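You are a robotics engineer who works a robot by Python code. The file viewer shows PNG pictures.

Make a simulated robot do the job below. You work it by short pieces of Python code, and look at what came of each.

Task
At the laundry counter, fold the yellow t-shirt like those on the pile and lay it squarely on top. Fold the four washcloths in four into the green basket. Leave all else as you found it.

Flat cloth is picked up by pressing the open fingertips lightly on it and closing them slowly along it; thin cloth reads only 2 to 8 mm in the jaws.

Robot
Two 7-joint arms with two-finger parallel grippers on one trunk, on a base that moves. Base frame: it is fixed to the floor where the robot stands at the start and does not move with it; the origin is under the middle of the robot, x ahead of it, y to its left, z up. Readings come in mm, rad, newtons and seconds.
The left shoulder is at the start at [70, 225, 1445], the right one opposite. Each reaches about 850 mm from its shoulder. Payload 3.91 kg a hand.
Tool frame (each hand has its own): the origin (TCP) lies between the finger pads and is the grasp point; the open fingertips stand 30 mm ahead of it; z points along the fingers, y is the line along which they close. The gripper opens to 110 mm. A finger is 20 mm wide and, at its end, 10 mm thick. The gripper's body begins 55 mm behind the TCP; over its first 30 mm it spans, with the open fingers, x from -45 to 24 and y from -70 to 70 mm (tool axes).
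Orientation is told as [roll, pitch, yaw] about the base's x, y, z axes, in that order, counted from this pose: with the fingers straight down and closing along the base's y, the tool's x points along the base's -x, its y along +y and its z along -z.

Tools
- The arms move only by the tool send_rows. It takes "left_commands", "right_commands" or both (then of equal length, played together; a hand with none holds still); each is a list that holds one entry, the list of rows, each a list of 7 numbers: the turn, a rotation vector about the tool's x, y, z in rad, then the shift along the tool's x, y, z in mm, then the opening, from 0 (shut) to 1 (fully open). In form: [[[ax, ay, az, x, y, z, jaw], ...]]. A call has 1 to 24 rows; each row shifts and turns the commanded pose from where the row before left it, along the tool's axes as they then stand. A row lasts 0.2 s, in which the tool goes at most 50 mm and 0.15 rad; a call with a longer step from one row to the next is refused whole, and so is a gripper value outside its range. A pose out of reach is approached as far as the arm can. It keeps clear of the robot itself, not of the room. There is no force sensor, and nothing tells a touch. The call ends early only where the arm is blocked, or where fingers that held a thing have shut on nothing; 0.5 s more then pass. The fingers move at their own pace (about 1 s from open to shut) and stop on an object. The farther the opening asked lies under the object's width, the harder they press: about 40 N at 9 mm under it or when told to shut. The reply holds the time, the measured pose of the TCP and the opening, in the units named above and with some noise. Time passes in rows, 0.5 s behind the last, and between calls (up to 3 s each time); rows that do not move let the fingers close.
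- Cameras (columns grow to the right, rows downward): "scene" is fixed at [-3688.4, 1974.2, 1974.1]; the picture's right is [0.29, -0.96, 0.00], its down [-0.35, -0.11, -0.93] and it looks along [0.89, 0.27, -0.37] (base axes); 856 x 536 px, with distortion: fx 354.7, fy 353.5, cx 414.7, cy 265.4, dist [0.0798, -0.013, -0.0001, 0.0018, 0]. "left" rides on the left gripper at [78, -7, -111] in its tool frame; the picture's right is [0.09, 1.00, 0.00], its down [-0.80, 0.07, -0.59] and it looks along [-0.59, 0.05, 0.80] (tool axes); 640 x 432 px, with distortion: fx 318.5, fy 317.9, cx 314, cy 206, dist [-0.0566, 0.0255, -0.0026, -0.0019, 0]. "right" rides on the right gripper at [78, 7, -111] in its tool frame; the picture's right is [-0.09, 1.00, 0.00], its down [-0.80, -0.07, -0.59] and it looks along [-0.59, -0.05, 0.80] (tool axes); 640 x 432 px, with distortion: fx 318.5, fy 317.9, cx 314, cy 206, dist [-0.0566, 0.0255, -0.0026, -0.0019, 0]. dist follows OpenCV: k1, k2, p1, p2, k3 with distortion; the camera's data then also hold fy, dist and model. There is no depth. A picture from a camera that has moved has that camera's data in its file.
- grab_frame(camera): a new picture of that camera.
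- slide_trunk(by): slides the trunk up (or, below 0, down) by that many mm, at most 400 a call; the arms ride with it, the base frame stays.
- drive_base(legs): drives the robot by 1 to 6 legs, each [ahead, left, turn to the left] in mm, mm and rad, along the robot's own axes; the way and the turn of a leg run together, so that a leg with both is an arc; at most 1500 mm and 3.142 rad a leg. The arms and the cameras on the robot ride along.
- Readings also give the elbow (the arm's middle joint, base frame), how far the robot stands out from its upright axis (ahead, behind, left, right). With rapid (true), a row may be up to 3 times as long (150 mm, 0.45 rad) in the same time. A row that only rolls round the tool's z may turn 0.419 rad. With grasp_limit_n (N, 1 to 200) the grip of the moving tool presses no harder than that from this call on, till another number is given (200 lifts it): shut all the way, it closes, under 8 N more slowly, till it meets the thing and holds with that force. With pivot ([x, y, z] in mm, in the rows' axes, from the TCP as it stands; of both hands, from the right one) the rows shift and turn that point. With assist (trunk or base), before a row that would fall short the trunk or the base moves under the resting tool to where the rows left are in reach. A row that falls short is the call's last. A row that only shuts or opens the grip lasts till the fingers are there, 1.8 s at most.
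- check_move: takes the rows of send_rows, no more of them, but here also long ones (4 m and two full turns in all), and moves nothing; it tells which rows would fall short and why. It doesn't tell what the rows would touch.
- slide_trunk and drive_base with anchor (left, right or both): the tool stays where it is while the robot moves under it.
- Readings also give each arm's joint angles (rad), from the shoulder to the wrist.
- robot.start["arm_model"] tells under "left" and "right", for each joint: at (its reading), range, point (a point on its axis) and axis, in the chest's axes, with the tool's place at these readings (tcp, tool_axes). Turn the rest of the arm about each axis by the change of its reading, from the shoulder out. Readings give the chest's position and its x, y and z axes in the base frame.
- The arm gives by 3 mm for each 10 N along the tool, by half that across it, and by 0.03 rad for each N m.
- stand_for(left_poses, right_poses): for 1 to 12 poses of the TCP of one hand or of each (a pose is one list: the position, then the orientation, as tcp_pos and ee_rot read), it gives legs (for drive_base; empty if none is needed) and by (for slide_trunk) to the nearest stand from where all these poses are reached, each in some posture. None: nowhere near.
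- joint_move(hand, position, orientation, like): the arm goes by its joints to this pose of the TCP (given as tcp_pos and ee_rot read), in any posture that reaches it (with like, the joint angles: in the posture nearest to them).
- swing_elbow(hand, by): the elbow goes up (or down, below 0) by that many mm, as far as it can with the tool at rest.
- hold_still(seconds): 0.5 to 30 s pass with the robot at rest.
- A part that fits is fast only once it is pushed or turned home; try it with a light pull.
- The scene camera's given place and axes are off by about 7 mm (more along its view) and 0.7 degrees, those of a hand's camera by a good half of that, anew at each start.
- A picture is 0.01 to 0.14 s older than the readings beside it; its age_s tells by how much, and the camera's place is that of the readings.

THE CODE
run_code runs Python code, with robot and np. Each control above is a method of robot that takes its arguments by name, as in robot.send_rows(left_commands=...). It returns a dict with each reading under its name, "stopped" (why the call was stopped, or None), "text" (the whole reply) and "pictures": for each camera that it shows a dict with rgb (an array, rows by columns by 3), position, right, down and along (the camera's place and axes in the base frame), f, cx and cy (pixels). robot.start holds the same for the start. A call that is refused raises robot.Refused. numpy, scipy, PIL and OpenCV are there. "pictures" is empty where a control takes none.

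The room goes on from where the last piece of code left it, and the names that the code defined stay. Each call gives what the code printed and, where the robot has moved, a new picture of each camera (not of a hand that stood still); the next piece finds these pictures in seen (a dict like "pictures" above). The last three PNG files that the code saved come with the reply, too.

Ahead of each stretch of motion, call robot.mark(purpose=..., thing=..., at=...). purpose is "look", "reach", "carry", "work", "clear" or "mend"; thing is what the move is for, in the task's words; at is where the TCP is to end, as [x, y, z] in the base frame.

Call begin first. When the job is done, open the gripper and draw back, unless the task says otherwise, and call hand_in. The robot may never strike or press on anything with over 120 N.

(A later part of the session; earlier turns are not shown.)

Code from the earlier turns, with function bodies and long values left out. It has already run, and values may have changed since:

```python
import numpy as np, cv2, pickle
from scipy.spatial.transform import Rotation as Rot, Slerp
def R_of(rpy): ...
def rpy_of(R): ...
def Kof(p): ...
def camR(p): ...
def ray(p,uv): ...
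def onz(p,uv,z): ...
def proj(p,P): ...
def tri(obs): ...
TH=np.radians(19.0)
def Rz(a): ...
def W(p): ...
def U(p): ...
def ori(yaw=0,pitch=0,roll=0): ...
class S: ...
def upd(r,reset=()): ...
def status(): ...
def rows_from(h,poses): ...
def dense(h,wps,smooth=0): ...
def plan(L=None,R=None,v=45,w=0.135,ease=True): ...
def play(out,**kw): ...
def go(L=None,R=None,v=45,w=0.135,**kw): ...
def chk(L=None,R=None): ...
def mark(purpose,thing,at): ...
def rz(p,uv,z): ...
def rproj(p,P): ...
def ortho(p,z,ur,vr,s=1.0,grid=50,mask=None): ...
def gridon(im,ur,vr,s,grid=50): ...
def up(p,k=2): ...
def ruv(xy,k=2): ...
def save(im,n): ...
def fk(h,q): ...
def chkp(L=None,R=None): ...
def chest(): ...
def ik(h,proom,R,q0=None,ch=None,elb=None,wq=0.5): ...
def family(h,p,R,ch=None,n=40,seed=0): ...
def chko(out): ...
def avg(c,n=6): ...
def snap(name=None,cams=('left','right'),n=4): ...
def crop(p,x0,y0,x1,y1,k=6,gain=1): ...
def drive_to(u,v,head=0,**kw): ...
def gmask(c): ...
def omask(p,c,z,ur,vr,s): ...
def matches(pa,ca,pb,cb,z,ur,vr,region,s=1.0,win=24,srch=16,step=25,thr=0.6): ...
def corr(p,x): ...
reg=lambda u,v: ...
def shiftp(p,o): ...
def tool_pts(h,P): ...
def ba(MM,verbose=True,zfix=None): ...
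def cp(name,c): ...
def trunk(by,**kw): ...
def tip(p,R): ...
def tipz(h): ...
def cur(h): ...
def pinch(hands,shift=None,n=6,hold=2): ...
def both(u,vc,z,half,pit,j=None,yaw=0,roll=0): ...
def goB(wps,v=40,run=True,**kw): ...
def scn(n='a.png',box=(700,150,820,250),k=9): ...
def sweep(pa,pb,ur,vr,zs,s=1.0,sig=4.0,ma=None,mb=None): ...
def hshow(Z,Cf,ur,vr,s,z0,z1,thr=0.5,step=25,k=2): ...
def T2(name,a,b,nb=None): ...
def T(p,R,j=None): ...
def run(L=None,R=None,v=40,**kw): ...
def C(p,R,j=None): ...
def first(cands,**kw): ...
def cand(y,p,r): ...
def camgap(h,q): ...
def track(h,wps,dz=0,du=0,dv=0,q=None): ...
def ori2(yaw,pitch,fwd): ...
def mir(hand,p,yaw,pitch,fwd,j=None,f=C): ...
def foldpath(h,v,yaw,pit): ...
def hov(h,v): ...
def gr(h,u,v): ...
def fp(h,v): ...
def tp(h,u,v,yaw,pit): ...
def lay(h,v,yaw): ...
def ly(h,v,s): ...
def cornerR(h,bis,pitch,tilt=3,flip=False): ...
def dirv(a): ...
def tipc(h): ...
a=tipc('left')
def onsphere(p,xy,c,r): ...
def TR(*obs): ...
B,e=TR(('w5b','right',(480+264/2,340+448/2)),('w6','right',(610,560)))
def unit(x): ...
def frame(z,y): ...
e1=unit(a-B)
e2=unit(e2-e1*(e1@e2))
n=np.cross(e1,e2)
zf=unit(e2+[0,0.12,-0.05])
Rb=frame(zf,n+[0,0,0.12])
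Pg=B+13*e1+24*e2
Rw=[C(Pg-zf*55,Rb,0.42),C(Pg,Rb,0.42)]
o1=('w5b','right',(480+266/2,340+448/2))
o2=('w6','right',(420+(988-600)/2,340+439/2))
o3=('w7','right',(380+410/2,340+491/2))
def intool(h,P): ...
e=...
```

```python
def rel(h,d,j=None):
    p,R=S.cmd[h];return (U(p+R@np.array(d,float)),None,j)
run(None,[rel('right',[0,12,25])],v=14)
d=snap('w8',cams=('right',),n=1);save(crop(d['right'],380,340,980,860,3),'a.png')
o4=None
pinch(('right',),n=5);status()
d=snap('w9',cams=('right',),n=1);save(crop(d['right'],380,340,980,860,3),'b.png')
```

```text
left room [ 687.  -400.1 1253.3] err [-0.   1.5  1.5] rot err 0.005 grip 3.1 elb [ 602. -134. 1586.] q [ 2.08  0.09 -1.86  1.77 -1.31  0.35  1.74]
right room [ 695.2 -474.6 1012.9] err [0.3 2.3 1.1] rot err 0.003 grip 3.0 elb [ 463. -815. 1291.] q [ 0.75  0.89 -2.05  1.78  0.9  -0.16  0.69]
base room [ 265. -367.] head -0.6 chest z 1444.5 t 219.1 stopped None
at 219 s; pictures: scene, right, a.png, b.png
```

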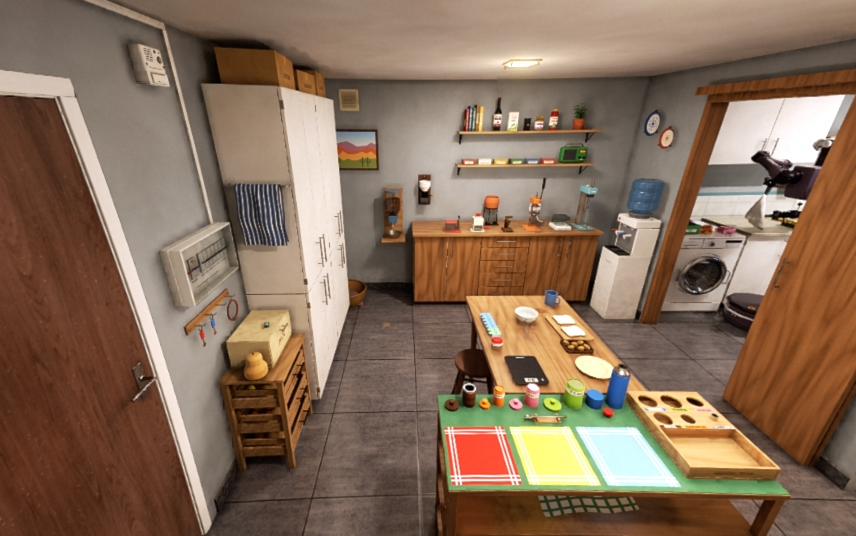

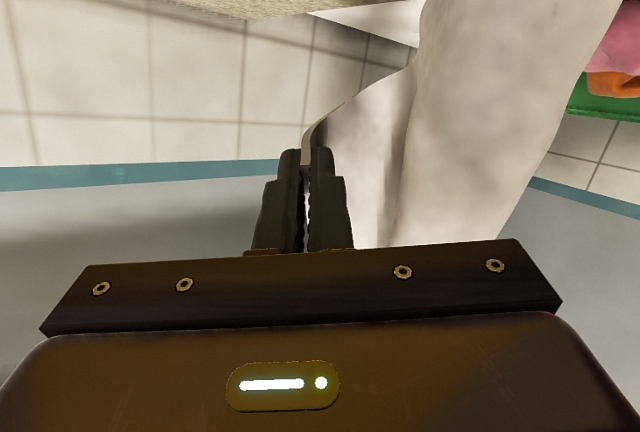

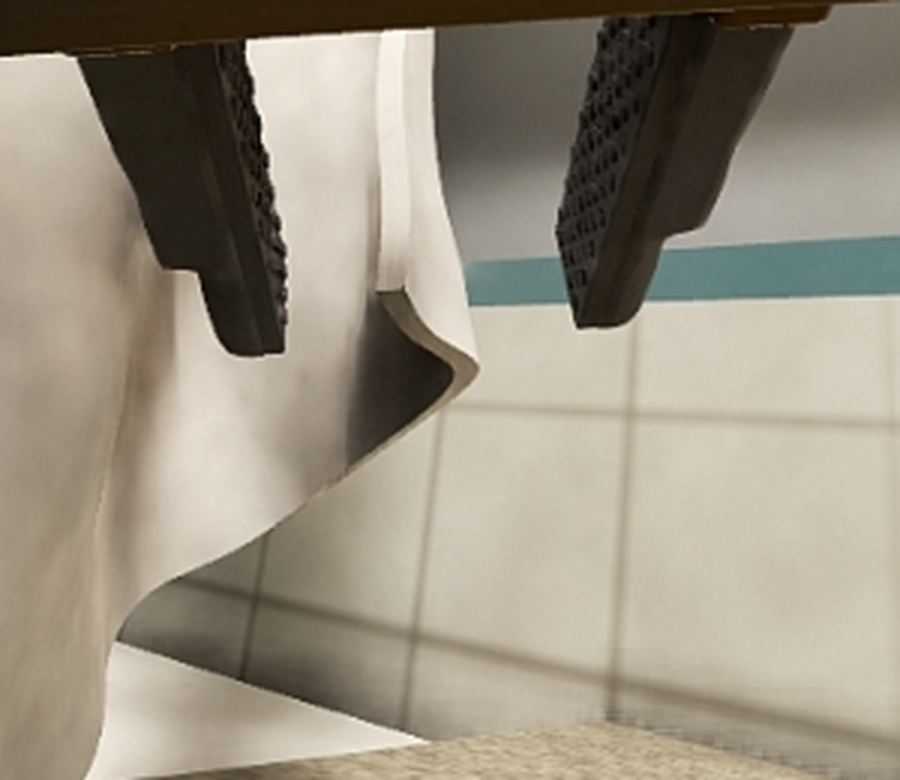

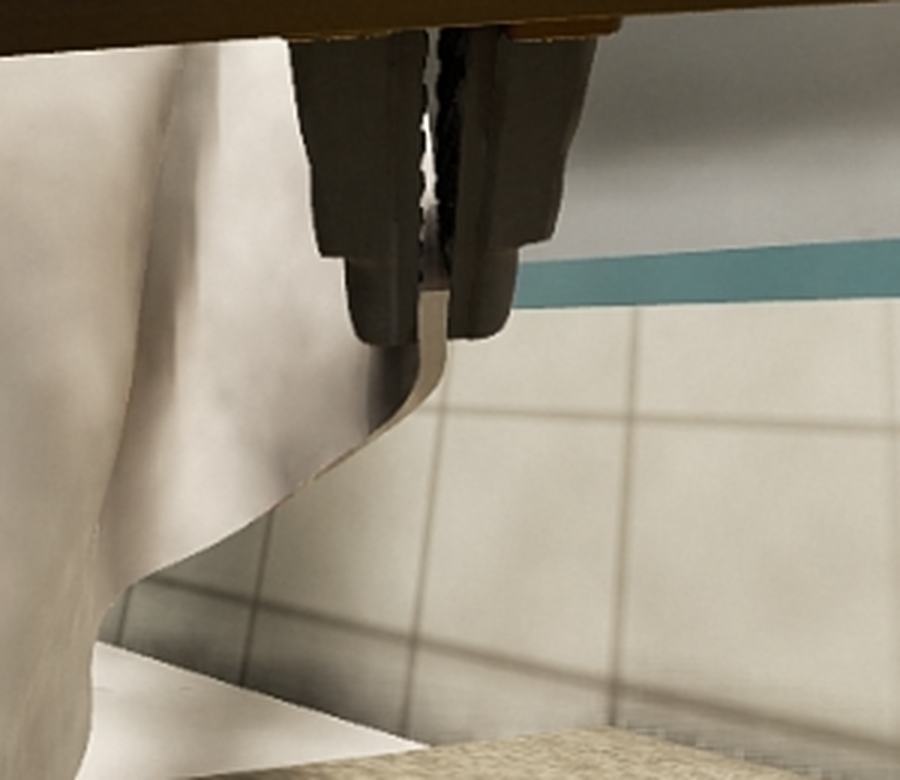

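```python
import inspect
status()
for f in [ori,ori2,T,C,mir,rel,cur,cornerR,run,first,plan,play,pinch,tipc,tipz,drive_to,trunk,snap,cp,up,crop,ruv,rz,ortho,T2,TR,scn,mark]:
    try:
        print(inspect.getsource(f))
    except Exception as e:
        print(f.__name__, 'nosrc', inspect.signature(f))
```

```text
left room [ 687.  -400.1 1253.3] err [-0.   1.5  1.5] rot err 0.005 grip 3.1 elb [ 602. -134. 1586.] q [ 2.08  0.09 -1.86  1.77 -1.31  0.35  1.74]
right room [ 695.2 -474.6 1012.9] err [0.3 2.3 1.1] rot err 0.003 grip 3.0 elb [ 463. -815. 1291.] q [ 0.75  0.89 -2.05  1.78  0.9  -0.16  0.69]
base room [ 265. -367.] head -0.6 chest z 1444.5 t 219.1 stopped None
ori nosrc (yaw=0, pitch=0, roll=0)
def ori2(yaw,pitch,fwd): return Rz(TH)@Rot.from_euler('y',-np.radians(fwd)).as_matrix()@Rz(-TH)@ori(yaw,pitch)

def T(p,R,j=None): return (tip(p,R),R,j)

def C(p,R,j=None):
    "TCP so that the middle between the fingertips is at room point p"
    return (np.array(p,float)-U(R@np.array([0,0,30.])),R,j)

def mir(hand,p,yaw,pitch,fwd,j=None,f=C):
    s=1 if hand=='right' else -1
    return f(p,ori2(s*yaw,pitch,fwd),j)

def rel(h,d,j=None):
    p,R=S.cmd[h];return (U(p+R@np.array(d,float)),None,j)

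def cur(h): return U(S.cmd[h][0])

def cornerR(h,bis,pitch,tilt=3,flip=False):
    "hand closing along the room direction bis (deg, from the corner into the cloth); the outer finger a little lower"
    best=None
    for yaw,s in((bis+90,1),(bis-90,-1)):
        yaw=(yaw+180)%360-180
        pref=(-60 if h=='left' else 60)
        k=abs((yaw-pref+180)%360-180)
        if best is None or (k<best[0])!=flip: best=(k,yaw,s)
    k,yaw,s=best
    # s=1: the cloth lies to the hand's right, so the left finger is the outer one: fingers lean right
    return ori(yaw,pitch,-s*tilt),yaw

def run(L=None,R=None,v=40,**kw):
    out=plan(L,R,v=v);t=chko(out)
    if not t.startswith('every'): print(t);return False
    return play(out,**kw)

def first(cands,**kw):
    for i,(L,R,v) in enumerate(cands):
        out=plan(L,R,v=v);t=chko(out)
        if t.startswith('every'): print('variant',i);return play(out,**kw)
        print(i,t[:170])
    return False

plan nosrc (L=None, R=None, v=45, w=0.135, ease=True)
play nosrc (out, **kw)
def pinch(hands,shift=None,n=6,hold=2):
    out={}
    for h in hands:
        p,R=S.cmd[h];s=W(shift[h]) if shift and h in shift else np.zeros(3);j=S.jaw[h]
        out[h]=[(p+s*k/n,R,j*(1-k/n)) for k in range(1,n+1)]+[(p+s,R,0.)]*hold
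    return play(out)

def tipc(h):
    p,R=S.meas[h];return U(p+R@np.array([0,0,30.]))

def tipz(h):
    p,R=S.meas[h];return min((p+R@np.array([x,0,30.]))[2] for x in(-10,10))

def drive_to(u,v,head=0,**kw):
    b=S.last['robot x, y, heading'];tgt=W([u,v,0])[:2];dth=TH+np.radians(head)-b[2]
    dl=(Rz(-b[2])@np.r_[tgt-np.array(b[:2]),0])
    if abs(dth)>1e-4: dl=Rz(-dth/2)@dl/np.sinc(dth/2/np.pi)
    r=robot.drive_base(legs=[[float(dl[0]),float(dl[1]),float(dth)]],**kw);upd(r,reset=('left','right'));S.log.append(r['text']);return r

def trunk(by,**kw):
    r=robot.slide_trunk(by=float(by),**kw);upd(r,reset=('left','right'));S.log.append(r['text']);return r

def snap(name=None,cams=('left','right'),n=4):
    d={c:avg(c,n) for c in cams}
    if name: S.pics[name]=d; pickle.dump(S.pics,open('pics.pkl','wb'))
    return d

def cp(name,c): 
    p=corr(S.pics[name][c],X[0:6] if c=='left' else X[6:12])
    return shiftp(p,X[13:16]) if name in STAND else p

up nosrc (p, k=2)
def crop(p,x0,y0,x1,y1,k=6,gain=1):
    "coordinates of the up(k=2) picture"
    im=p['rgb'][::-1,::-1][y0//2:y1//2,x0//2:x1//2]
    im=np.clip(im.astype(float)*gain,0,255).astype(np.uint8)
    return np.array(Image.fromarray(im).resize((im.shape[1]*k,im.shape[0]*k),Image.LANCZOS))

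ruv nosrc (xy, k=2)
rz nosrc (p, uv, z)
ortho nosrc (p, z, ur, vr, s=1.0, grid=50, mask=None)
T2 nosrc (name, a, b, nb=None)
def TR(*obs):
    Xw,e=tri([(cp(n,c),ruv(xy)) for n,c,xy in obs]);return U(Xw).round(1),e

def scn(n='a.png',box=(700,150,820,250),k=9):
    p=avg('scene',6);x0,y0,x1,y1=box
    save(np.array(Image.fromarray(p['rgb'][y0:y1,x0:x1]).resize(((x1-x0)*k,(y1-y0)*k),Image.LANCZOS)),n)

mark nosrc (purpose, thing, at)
at 219 s; pictures: none, as the robot has not moved
```

```python
snap('w10',n=2)
save(up(cp('w10','left')),'a.png');save(up(cp('w10','right')),'b.png');scn('c.png',(660,120,856,290),6)
print(tipc('left'),tipc('right'))
for h in('left','right'):
    R=S.cmd[h][1];print(h,[U(R[:,i]).round(2) for i in range(3)])
```

```text
[ 689.94108164 -398.47904211 1223.48787579] [ 718.9565441  -458.12939358 1004.93858751]
left [array([-0.09,  0.99,  0.04]), array([0.99, 0.09, 0.1 ]), array([ 0.1 ,  0.05, -0.99])]
right [array([-0.08, -0.33, -0.94]), array([-0.6 ,  0.77, -0.22]), array([ 0.79,  0.55, -0.27])]
at 219 s; pictures: a.png, b.png, c.png
```

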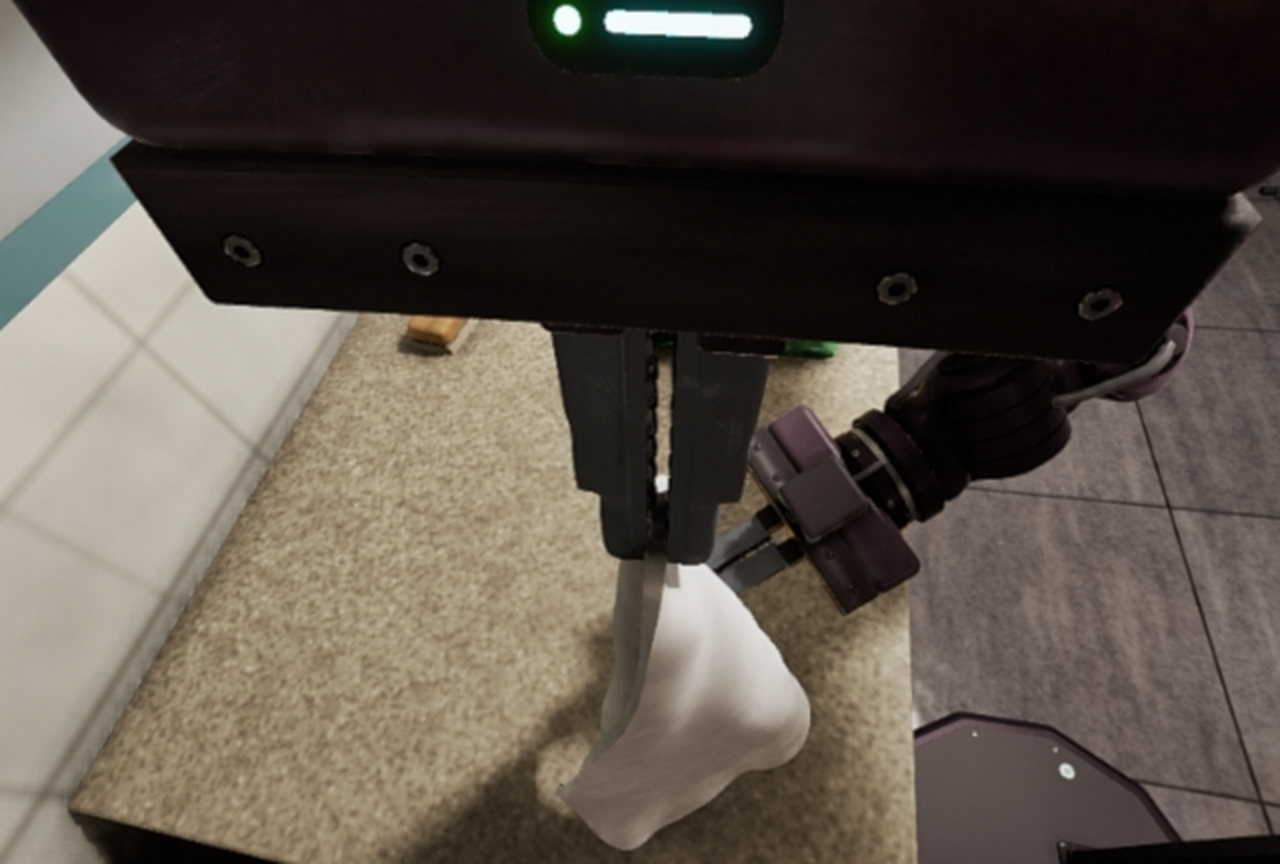

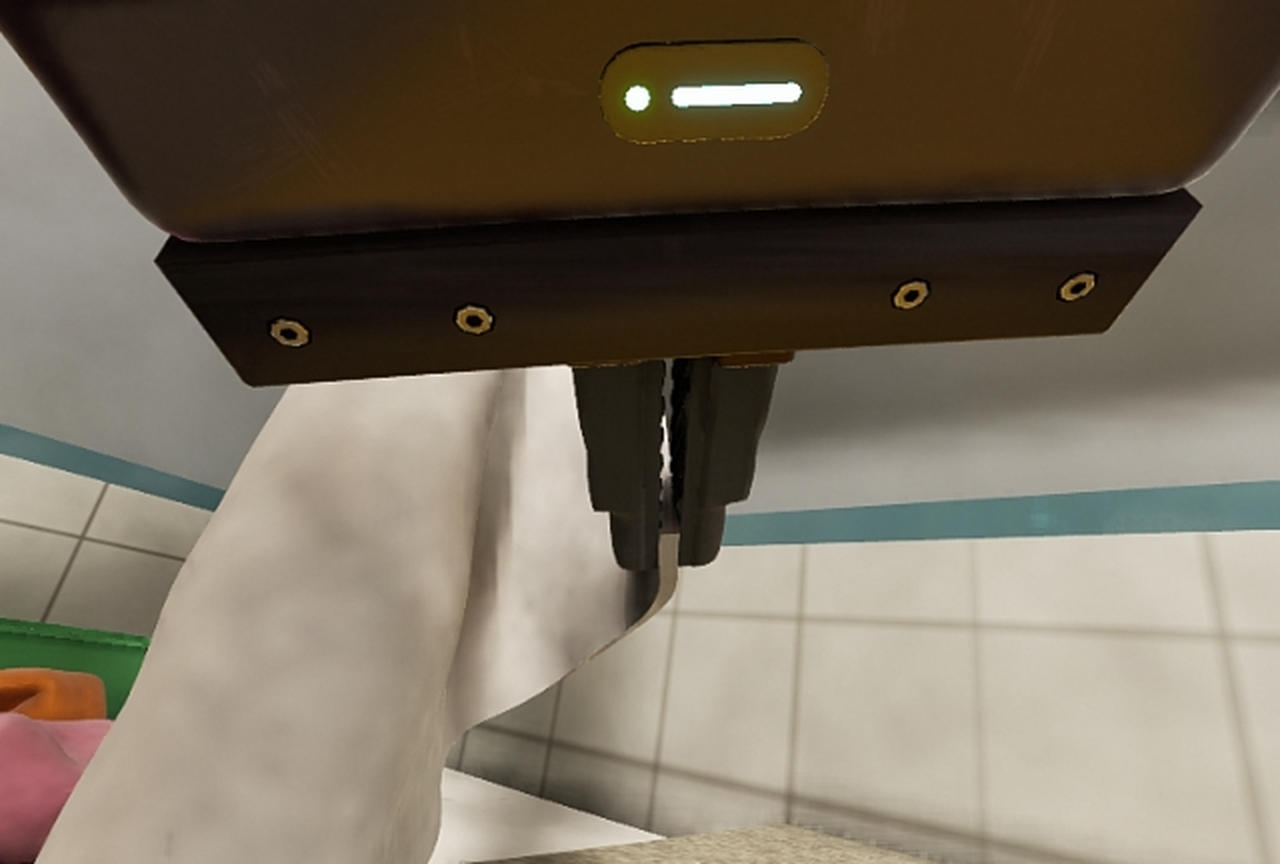

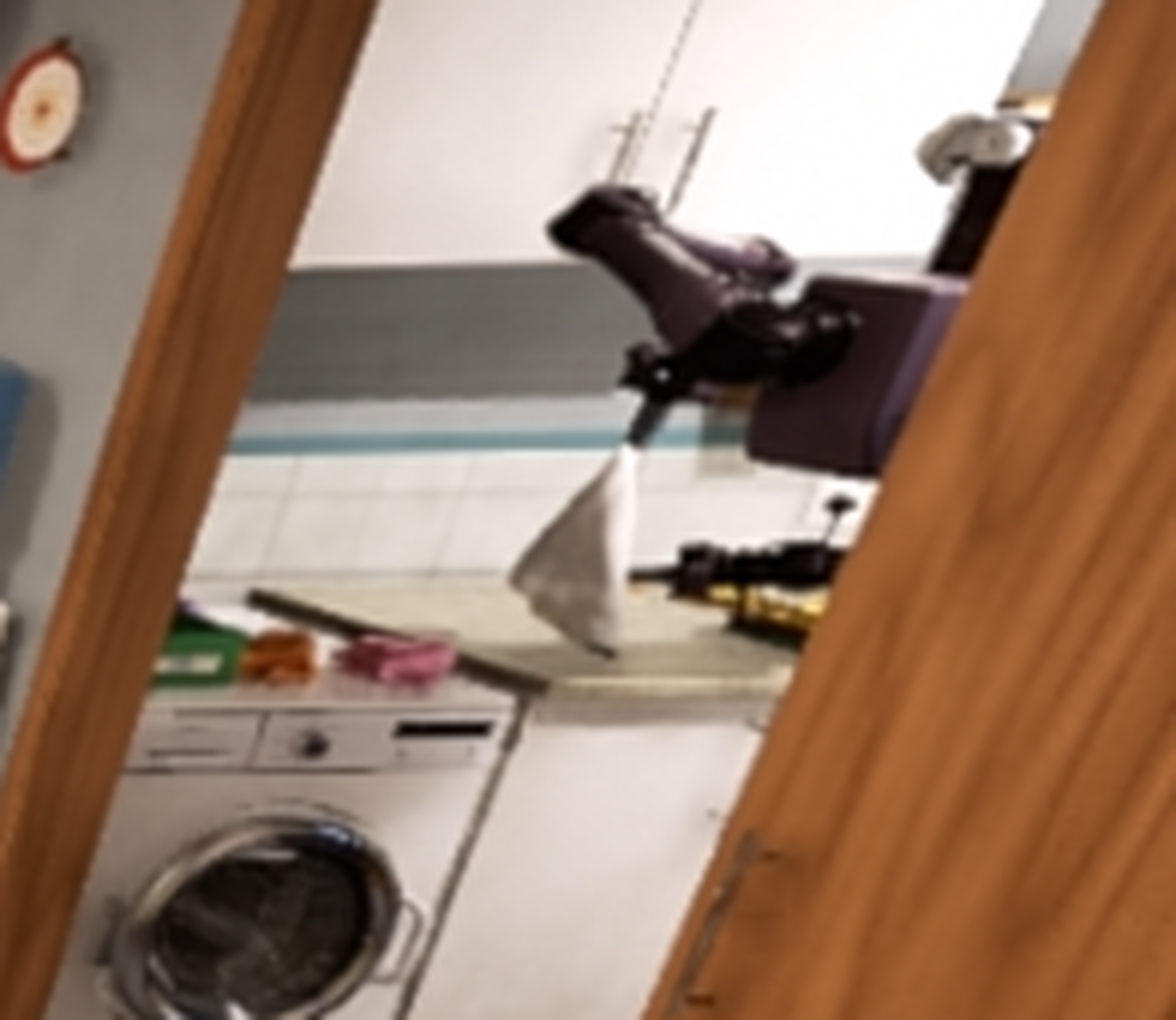

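```python
from scipy.spatial.transform import Slerp
def slerp(R0,R1,t): return Slerp([0,1],Rot.from_matrix([R0,R1]))(t).as_matrix()
def tcmd(h):
    p,R=S.cmd[h];return U(p+R@np.array([0,0,30.]))
def spread(A1,RA1,RB1,d1,n=6,slack=6):
    A0=tcmd('left');B0=tcmd('right');RA0=S.cmd['left'][1];RB0=S.cmd['right'][1]
    d0=np.linalg.norm(B0-A0);e0=unit(B0-A0);e1=np.array([0,-1.,0]);om=np.arccos(e0@e1)
    L=[];R=[]
    for k in range(1,n+1):
        t=k/n;e=(np.sin((1-t)*om)*e0+np.sin(t*om)*e1)/np.sin(om)
        A=A0+(np.array(A1)-A0)*t;B=A+e*(d0+(d1-d0)*t-slack*np.sin(np.pi*t))
        L.append(C(A,slerp(RA0,RA1,t)));R.append(C(B,slerp(RB0,RB1,t)))
    return L,R
L,R=spread([700,-385,1170],ori2(-88,30,0),ori2(90,15,0),226)
for a,b in zip(L,R): print(np.round(a[0]),np.round(b[0]))
out=plan(L,R,v=28);print(len(out['left']),chko(out))
```

```text
[ 689. -396. 1243.] [ 697. -520. 1029.]
[ 691. -391. 1234.] [ 698. -556. 1054.]
[ 693. -385. 1225.] [ 700. -585. 1085.]
[ 695. -380. 1216.] [ 700. -606. 1120.]
[ 697. -375. 1206.] [ 700. -617. 1158.]
[ 699. -370. 1196.] [ 700. -619. 1199.]
12 every row is in reach
at 219 s; pictures: scene
```

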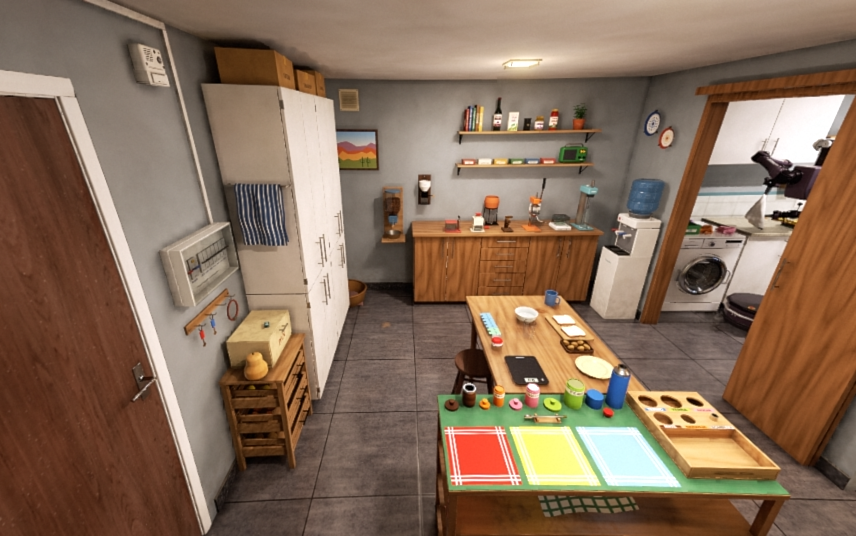

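```python
L,R=spread([670,-385,1165],ori2(-88,30,0),ori2(90,15,0),226)
mark('work','white washcloth',R[-1][0])
run(L,R,v=28);status()
snap('w11',n=1)
save(up(cp('w11','left')),'a.png');save(up(cp('w11','right')),'b.png');scn('c.png',(700,150,820,250),9)
```

```text
left room [ 669.1 -368.2 1192. ] err [-0.4  1.8  1. ] rot err 0.007 grip 3.1 elb [ 578.   32. 1497.] q [ 1.8   0.69 -1.93  2.09 -0.78  0.12  1.48]
right room [ 669.8 -616.  1195. ] err [-0.2  2.7  1. ] rot err 0.007 grip 2.7 elb [ 445. -870. 1465.] q [ 1.75  1.24 -1.76  2.09 -1.33  0.21  0.86]
base room [ 265. -367.] head -0.6 chest z 1447.3 t 222.1 stopped None
at 226 s; pictures: scene, right, left, a.png, b.png, c.png
```

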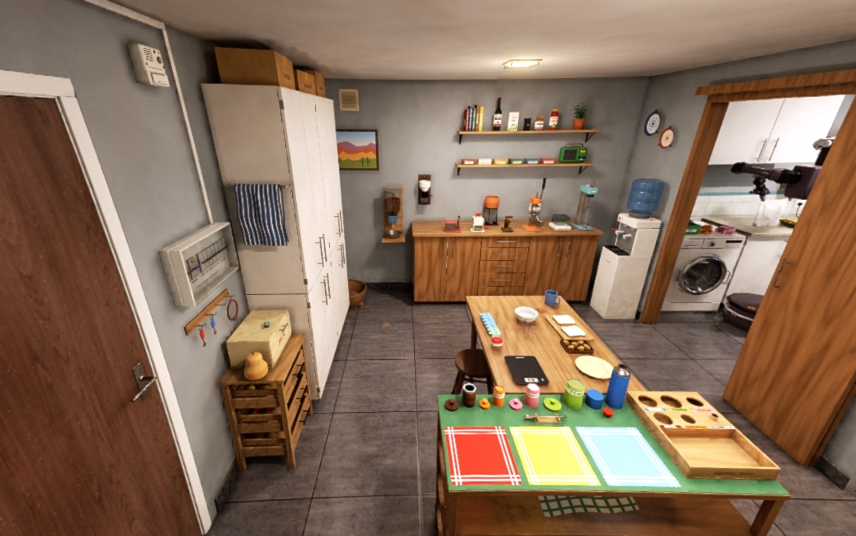

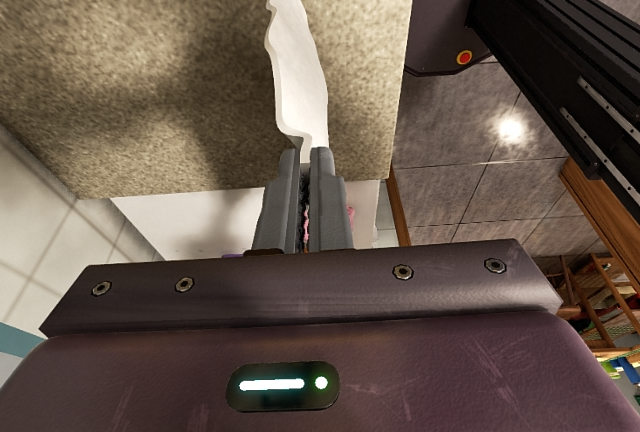

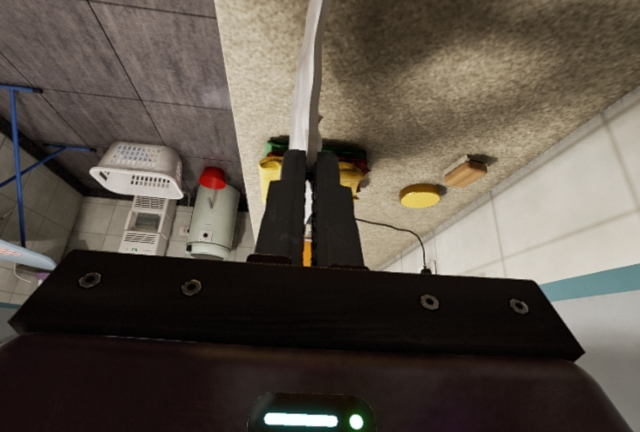

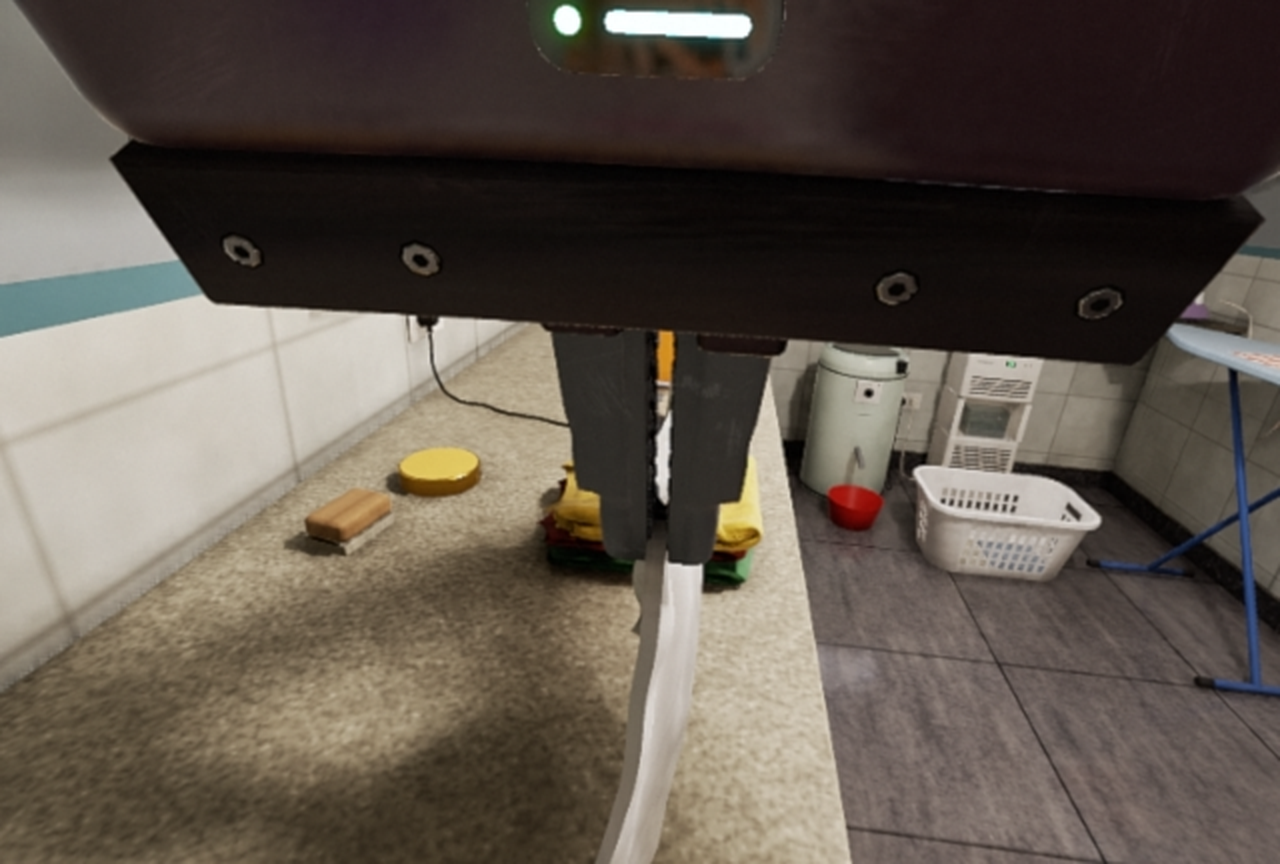

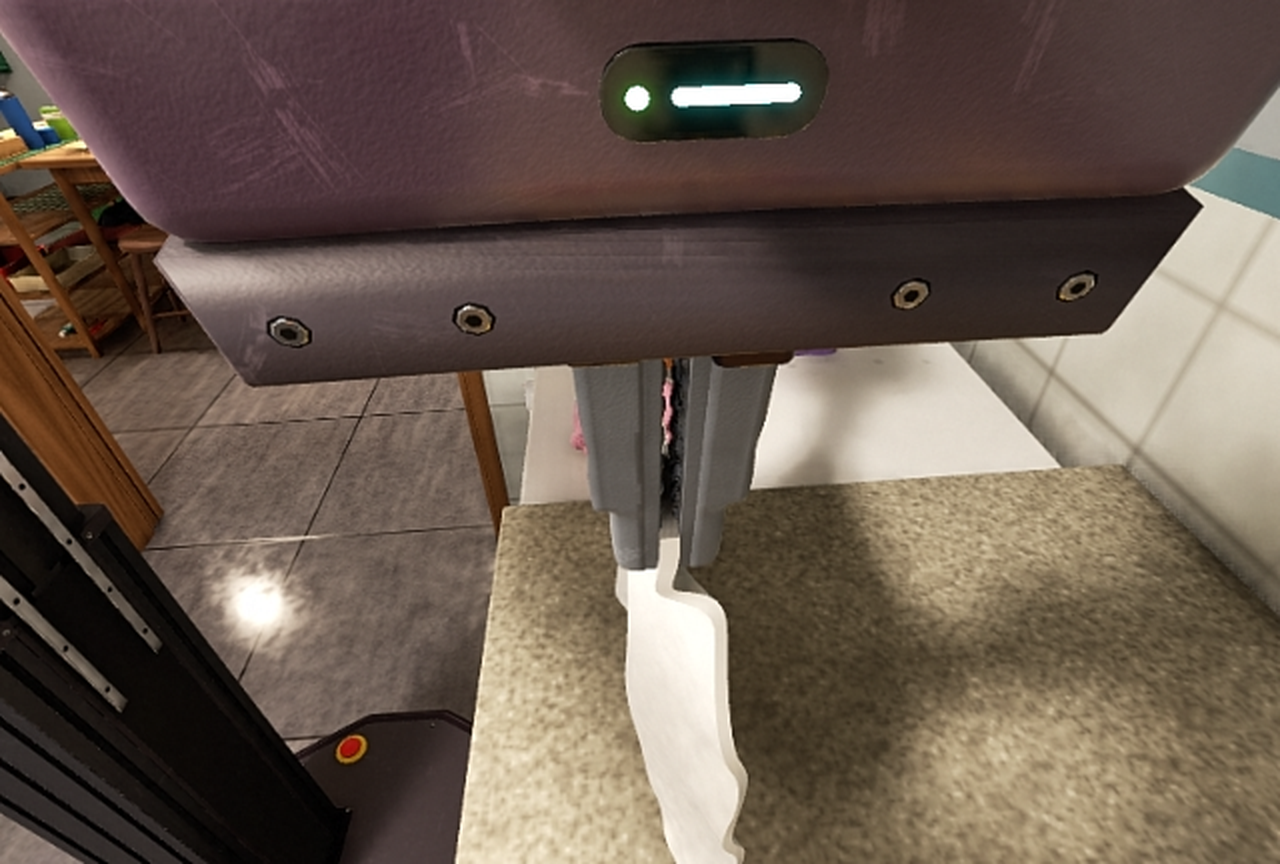

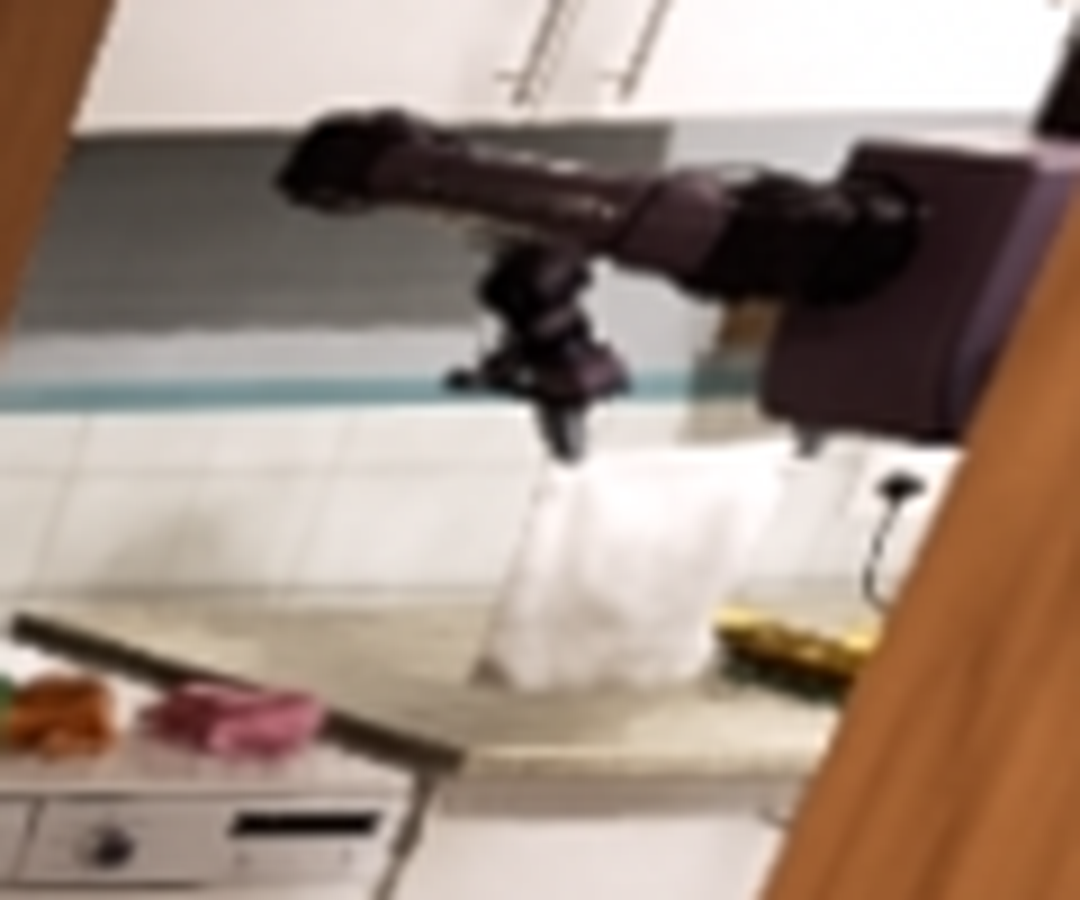

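```python
def both(u,z,fwd=0,j=None,dl=0,dr=0,vl=-385,vr=-611,pl=30,pr=15):
    return C([u+dl,vl,z],ori2(-89,pl,fwd),j),C([u+dr,vr,z],ori2(90,pr,fwd),j)
w=[both(690,1135),both(740,1085),both(800,1030),both(835,1000)]
L=[a for a,b in w];R=[b for a,b in w]
mark('work','white washcloth',R[-1][0])
run(L,R,v=30);status()
snap('w12',n=2)
save(up(cp('w12','left')),'a.png');save(up(cp('w12','right')),'b.png');scn('c.png',(700,150,820,250),9)
```

```text
left room [ 835.7 -369.4 1025.8] err [ 0.9  0.6 -0.2] rot err 0.004 grip 3.1 elb [ 628.  -77. 1406.] q [ 1.47  0.28 -2.1   1.16 -0.55  0.4   1.08]
right room [ 835.6 -616.1 1030.3] err [0.6 2.6 1.3] rot err 0.006 grip 2.7 elb [ 577. -764. 1411.] q [ 1.46  0.67 -1.95  1.16 -0.98  0.31  0.56]
base room [ 265. -367.] head -0.6 chest z 1444.7 t 228.7 stopped None
at 229 s; pictures: scene, right, left, a.png, b.png, c.png
```

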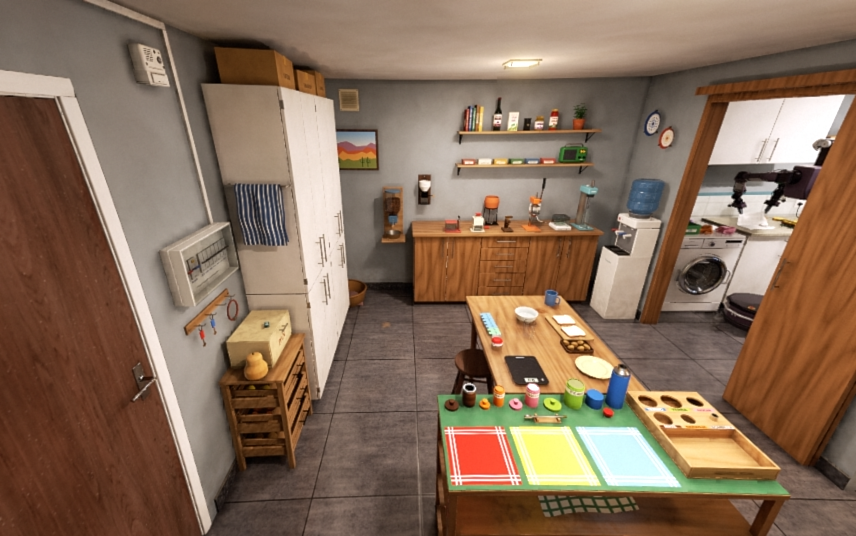

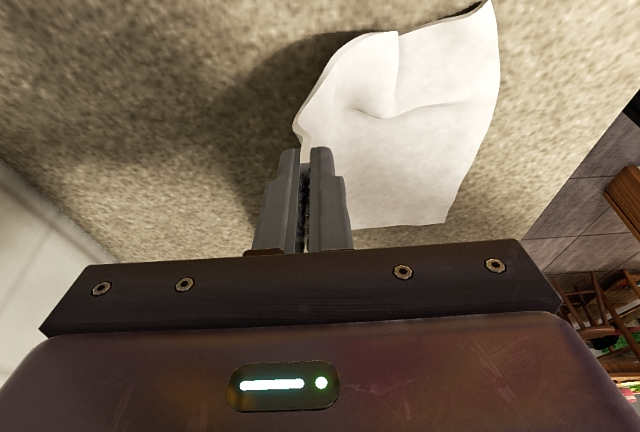

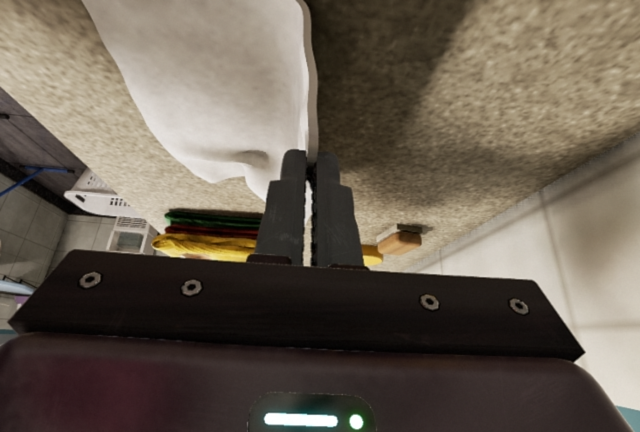

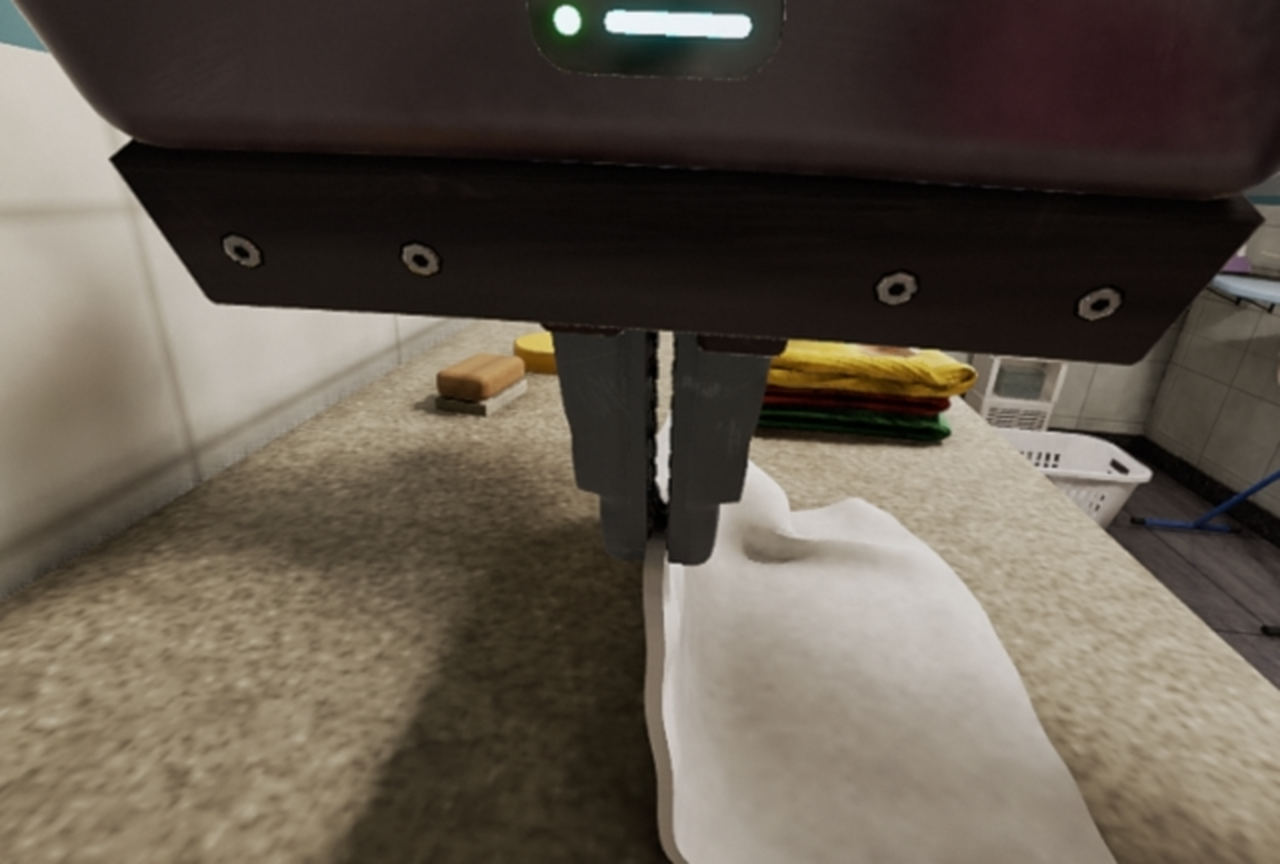

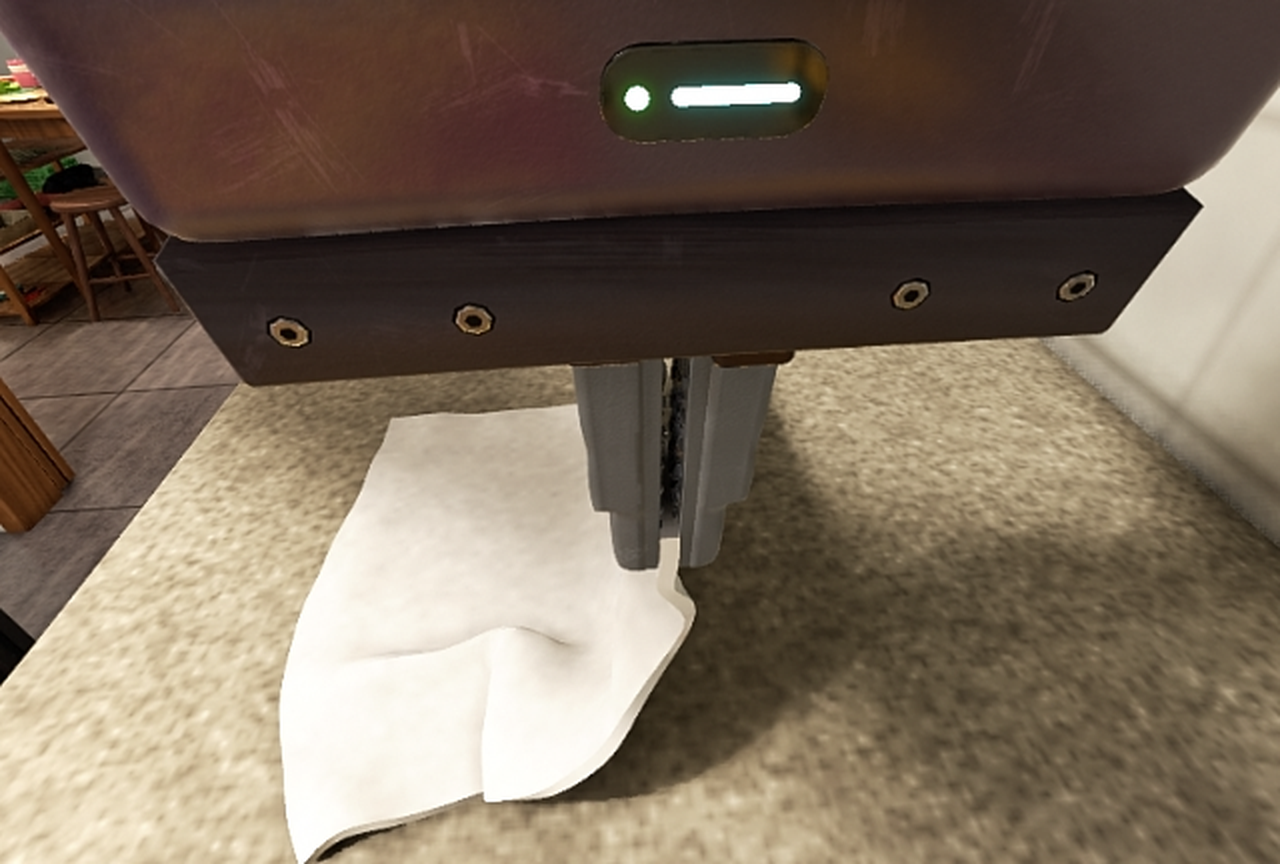

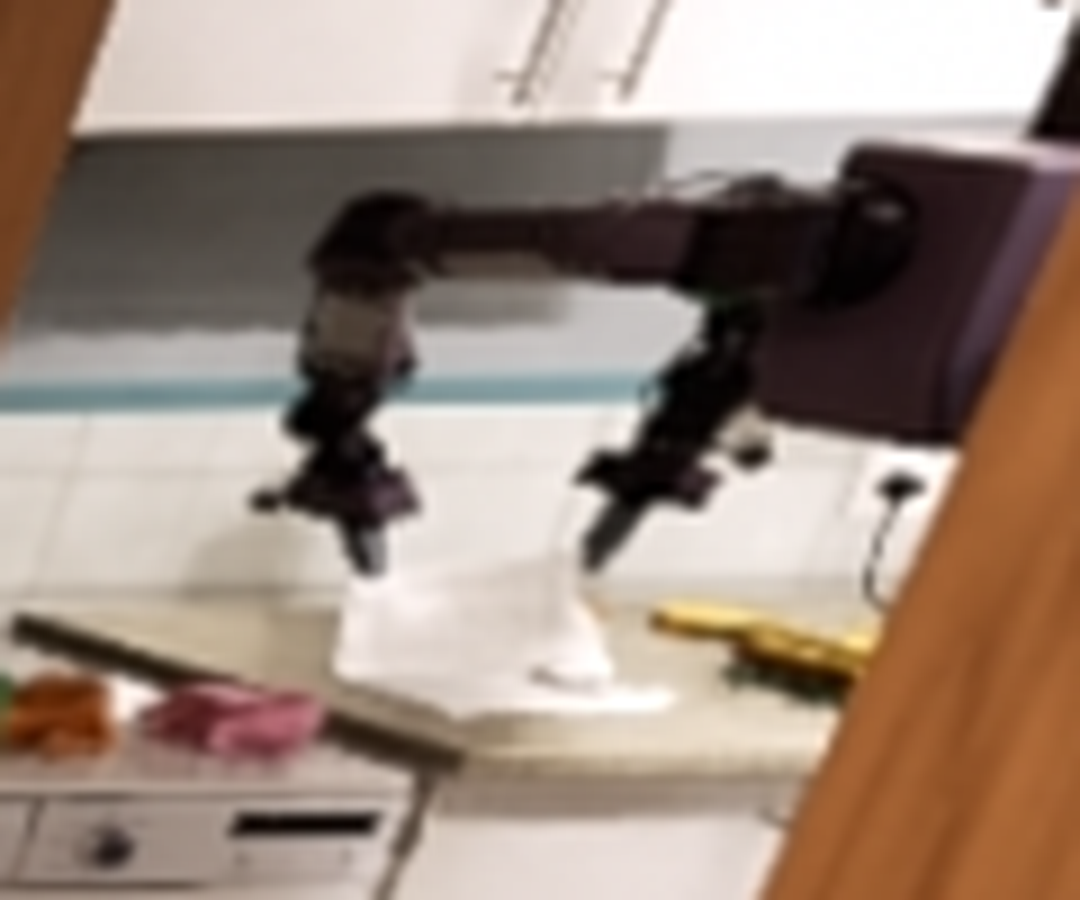

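```python
p=cp('w12','right');q=cp('w12','left')
save(ortho(p,884,(600,900),(-700,-300),2.2,50),'a.png');save(ortho(q,884,(600,900),(-700,-300),2.2,50),'b.png')
for xy in[(390,419),(303,864),(485,800),(575,405),(280,720)]: print(xy,rz(p,ruv(xy),884))
save(crop(p,240,560,760,864,5,0.9),'c.png')
```

```text
(390, 419) [[ 682.69865711 -371.76348445  884.        ]]
(303, 864) [[ 712.70472361 -632.02591031  884.        ]]
(485, 800) [[ 771.28104657 -616.54659934  884.        ]]
(575, 405) [[ 802.67729111 -370.51681266  884.        ]]
(280, 720) [[ 686.3935547 -578.9579001  884.       ]]
at 229 s; pictures: a.png, b.png, c.png
```

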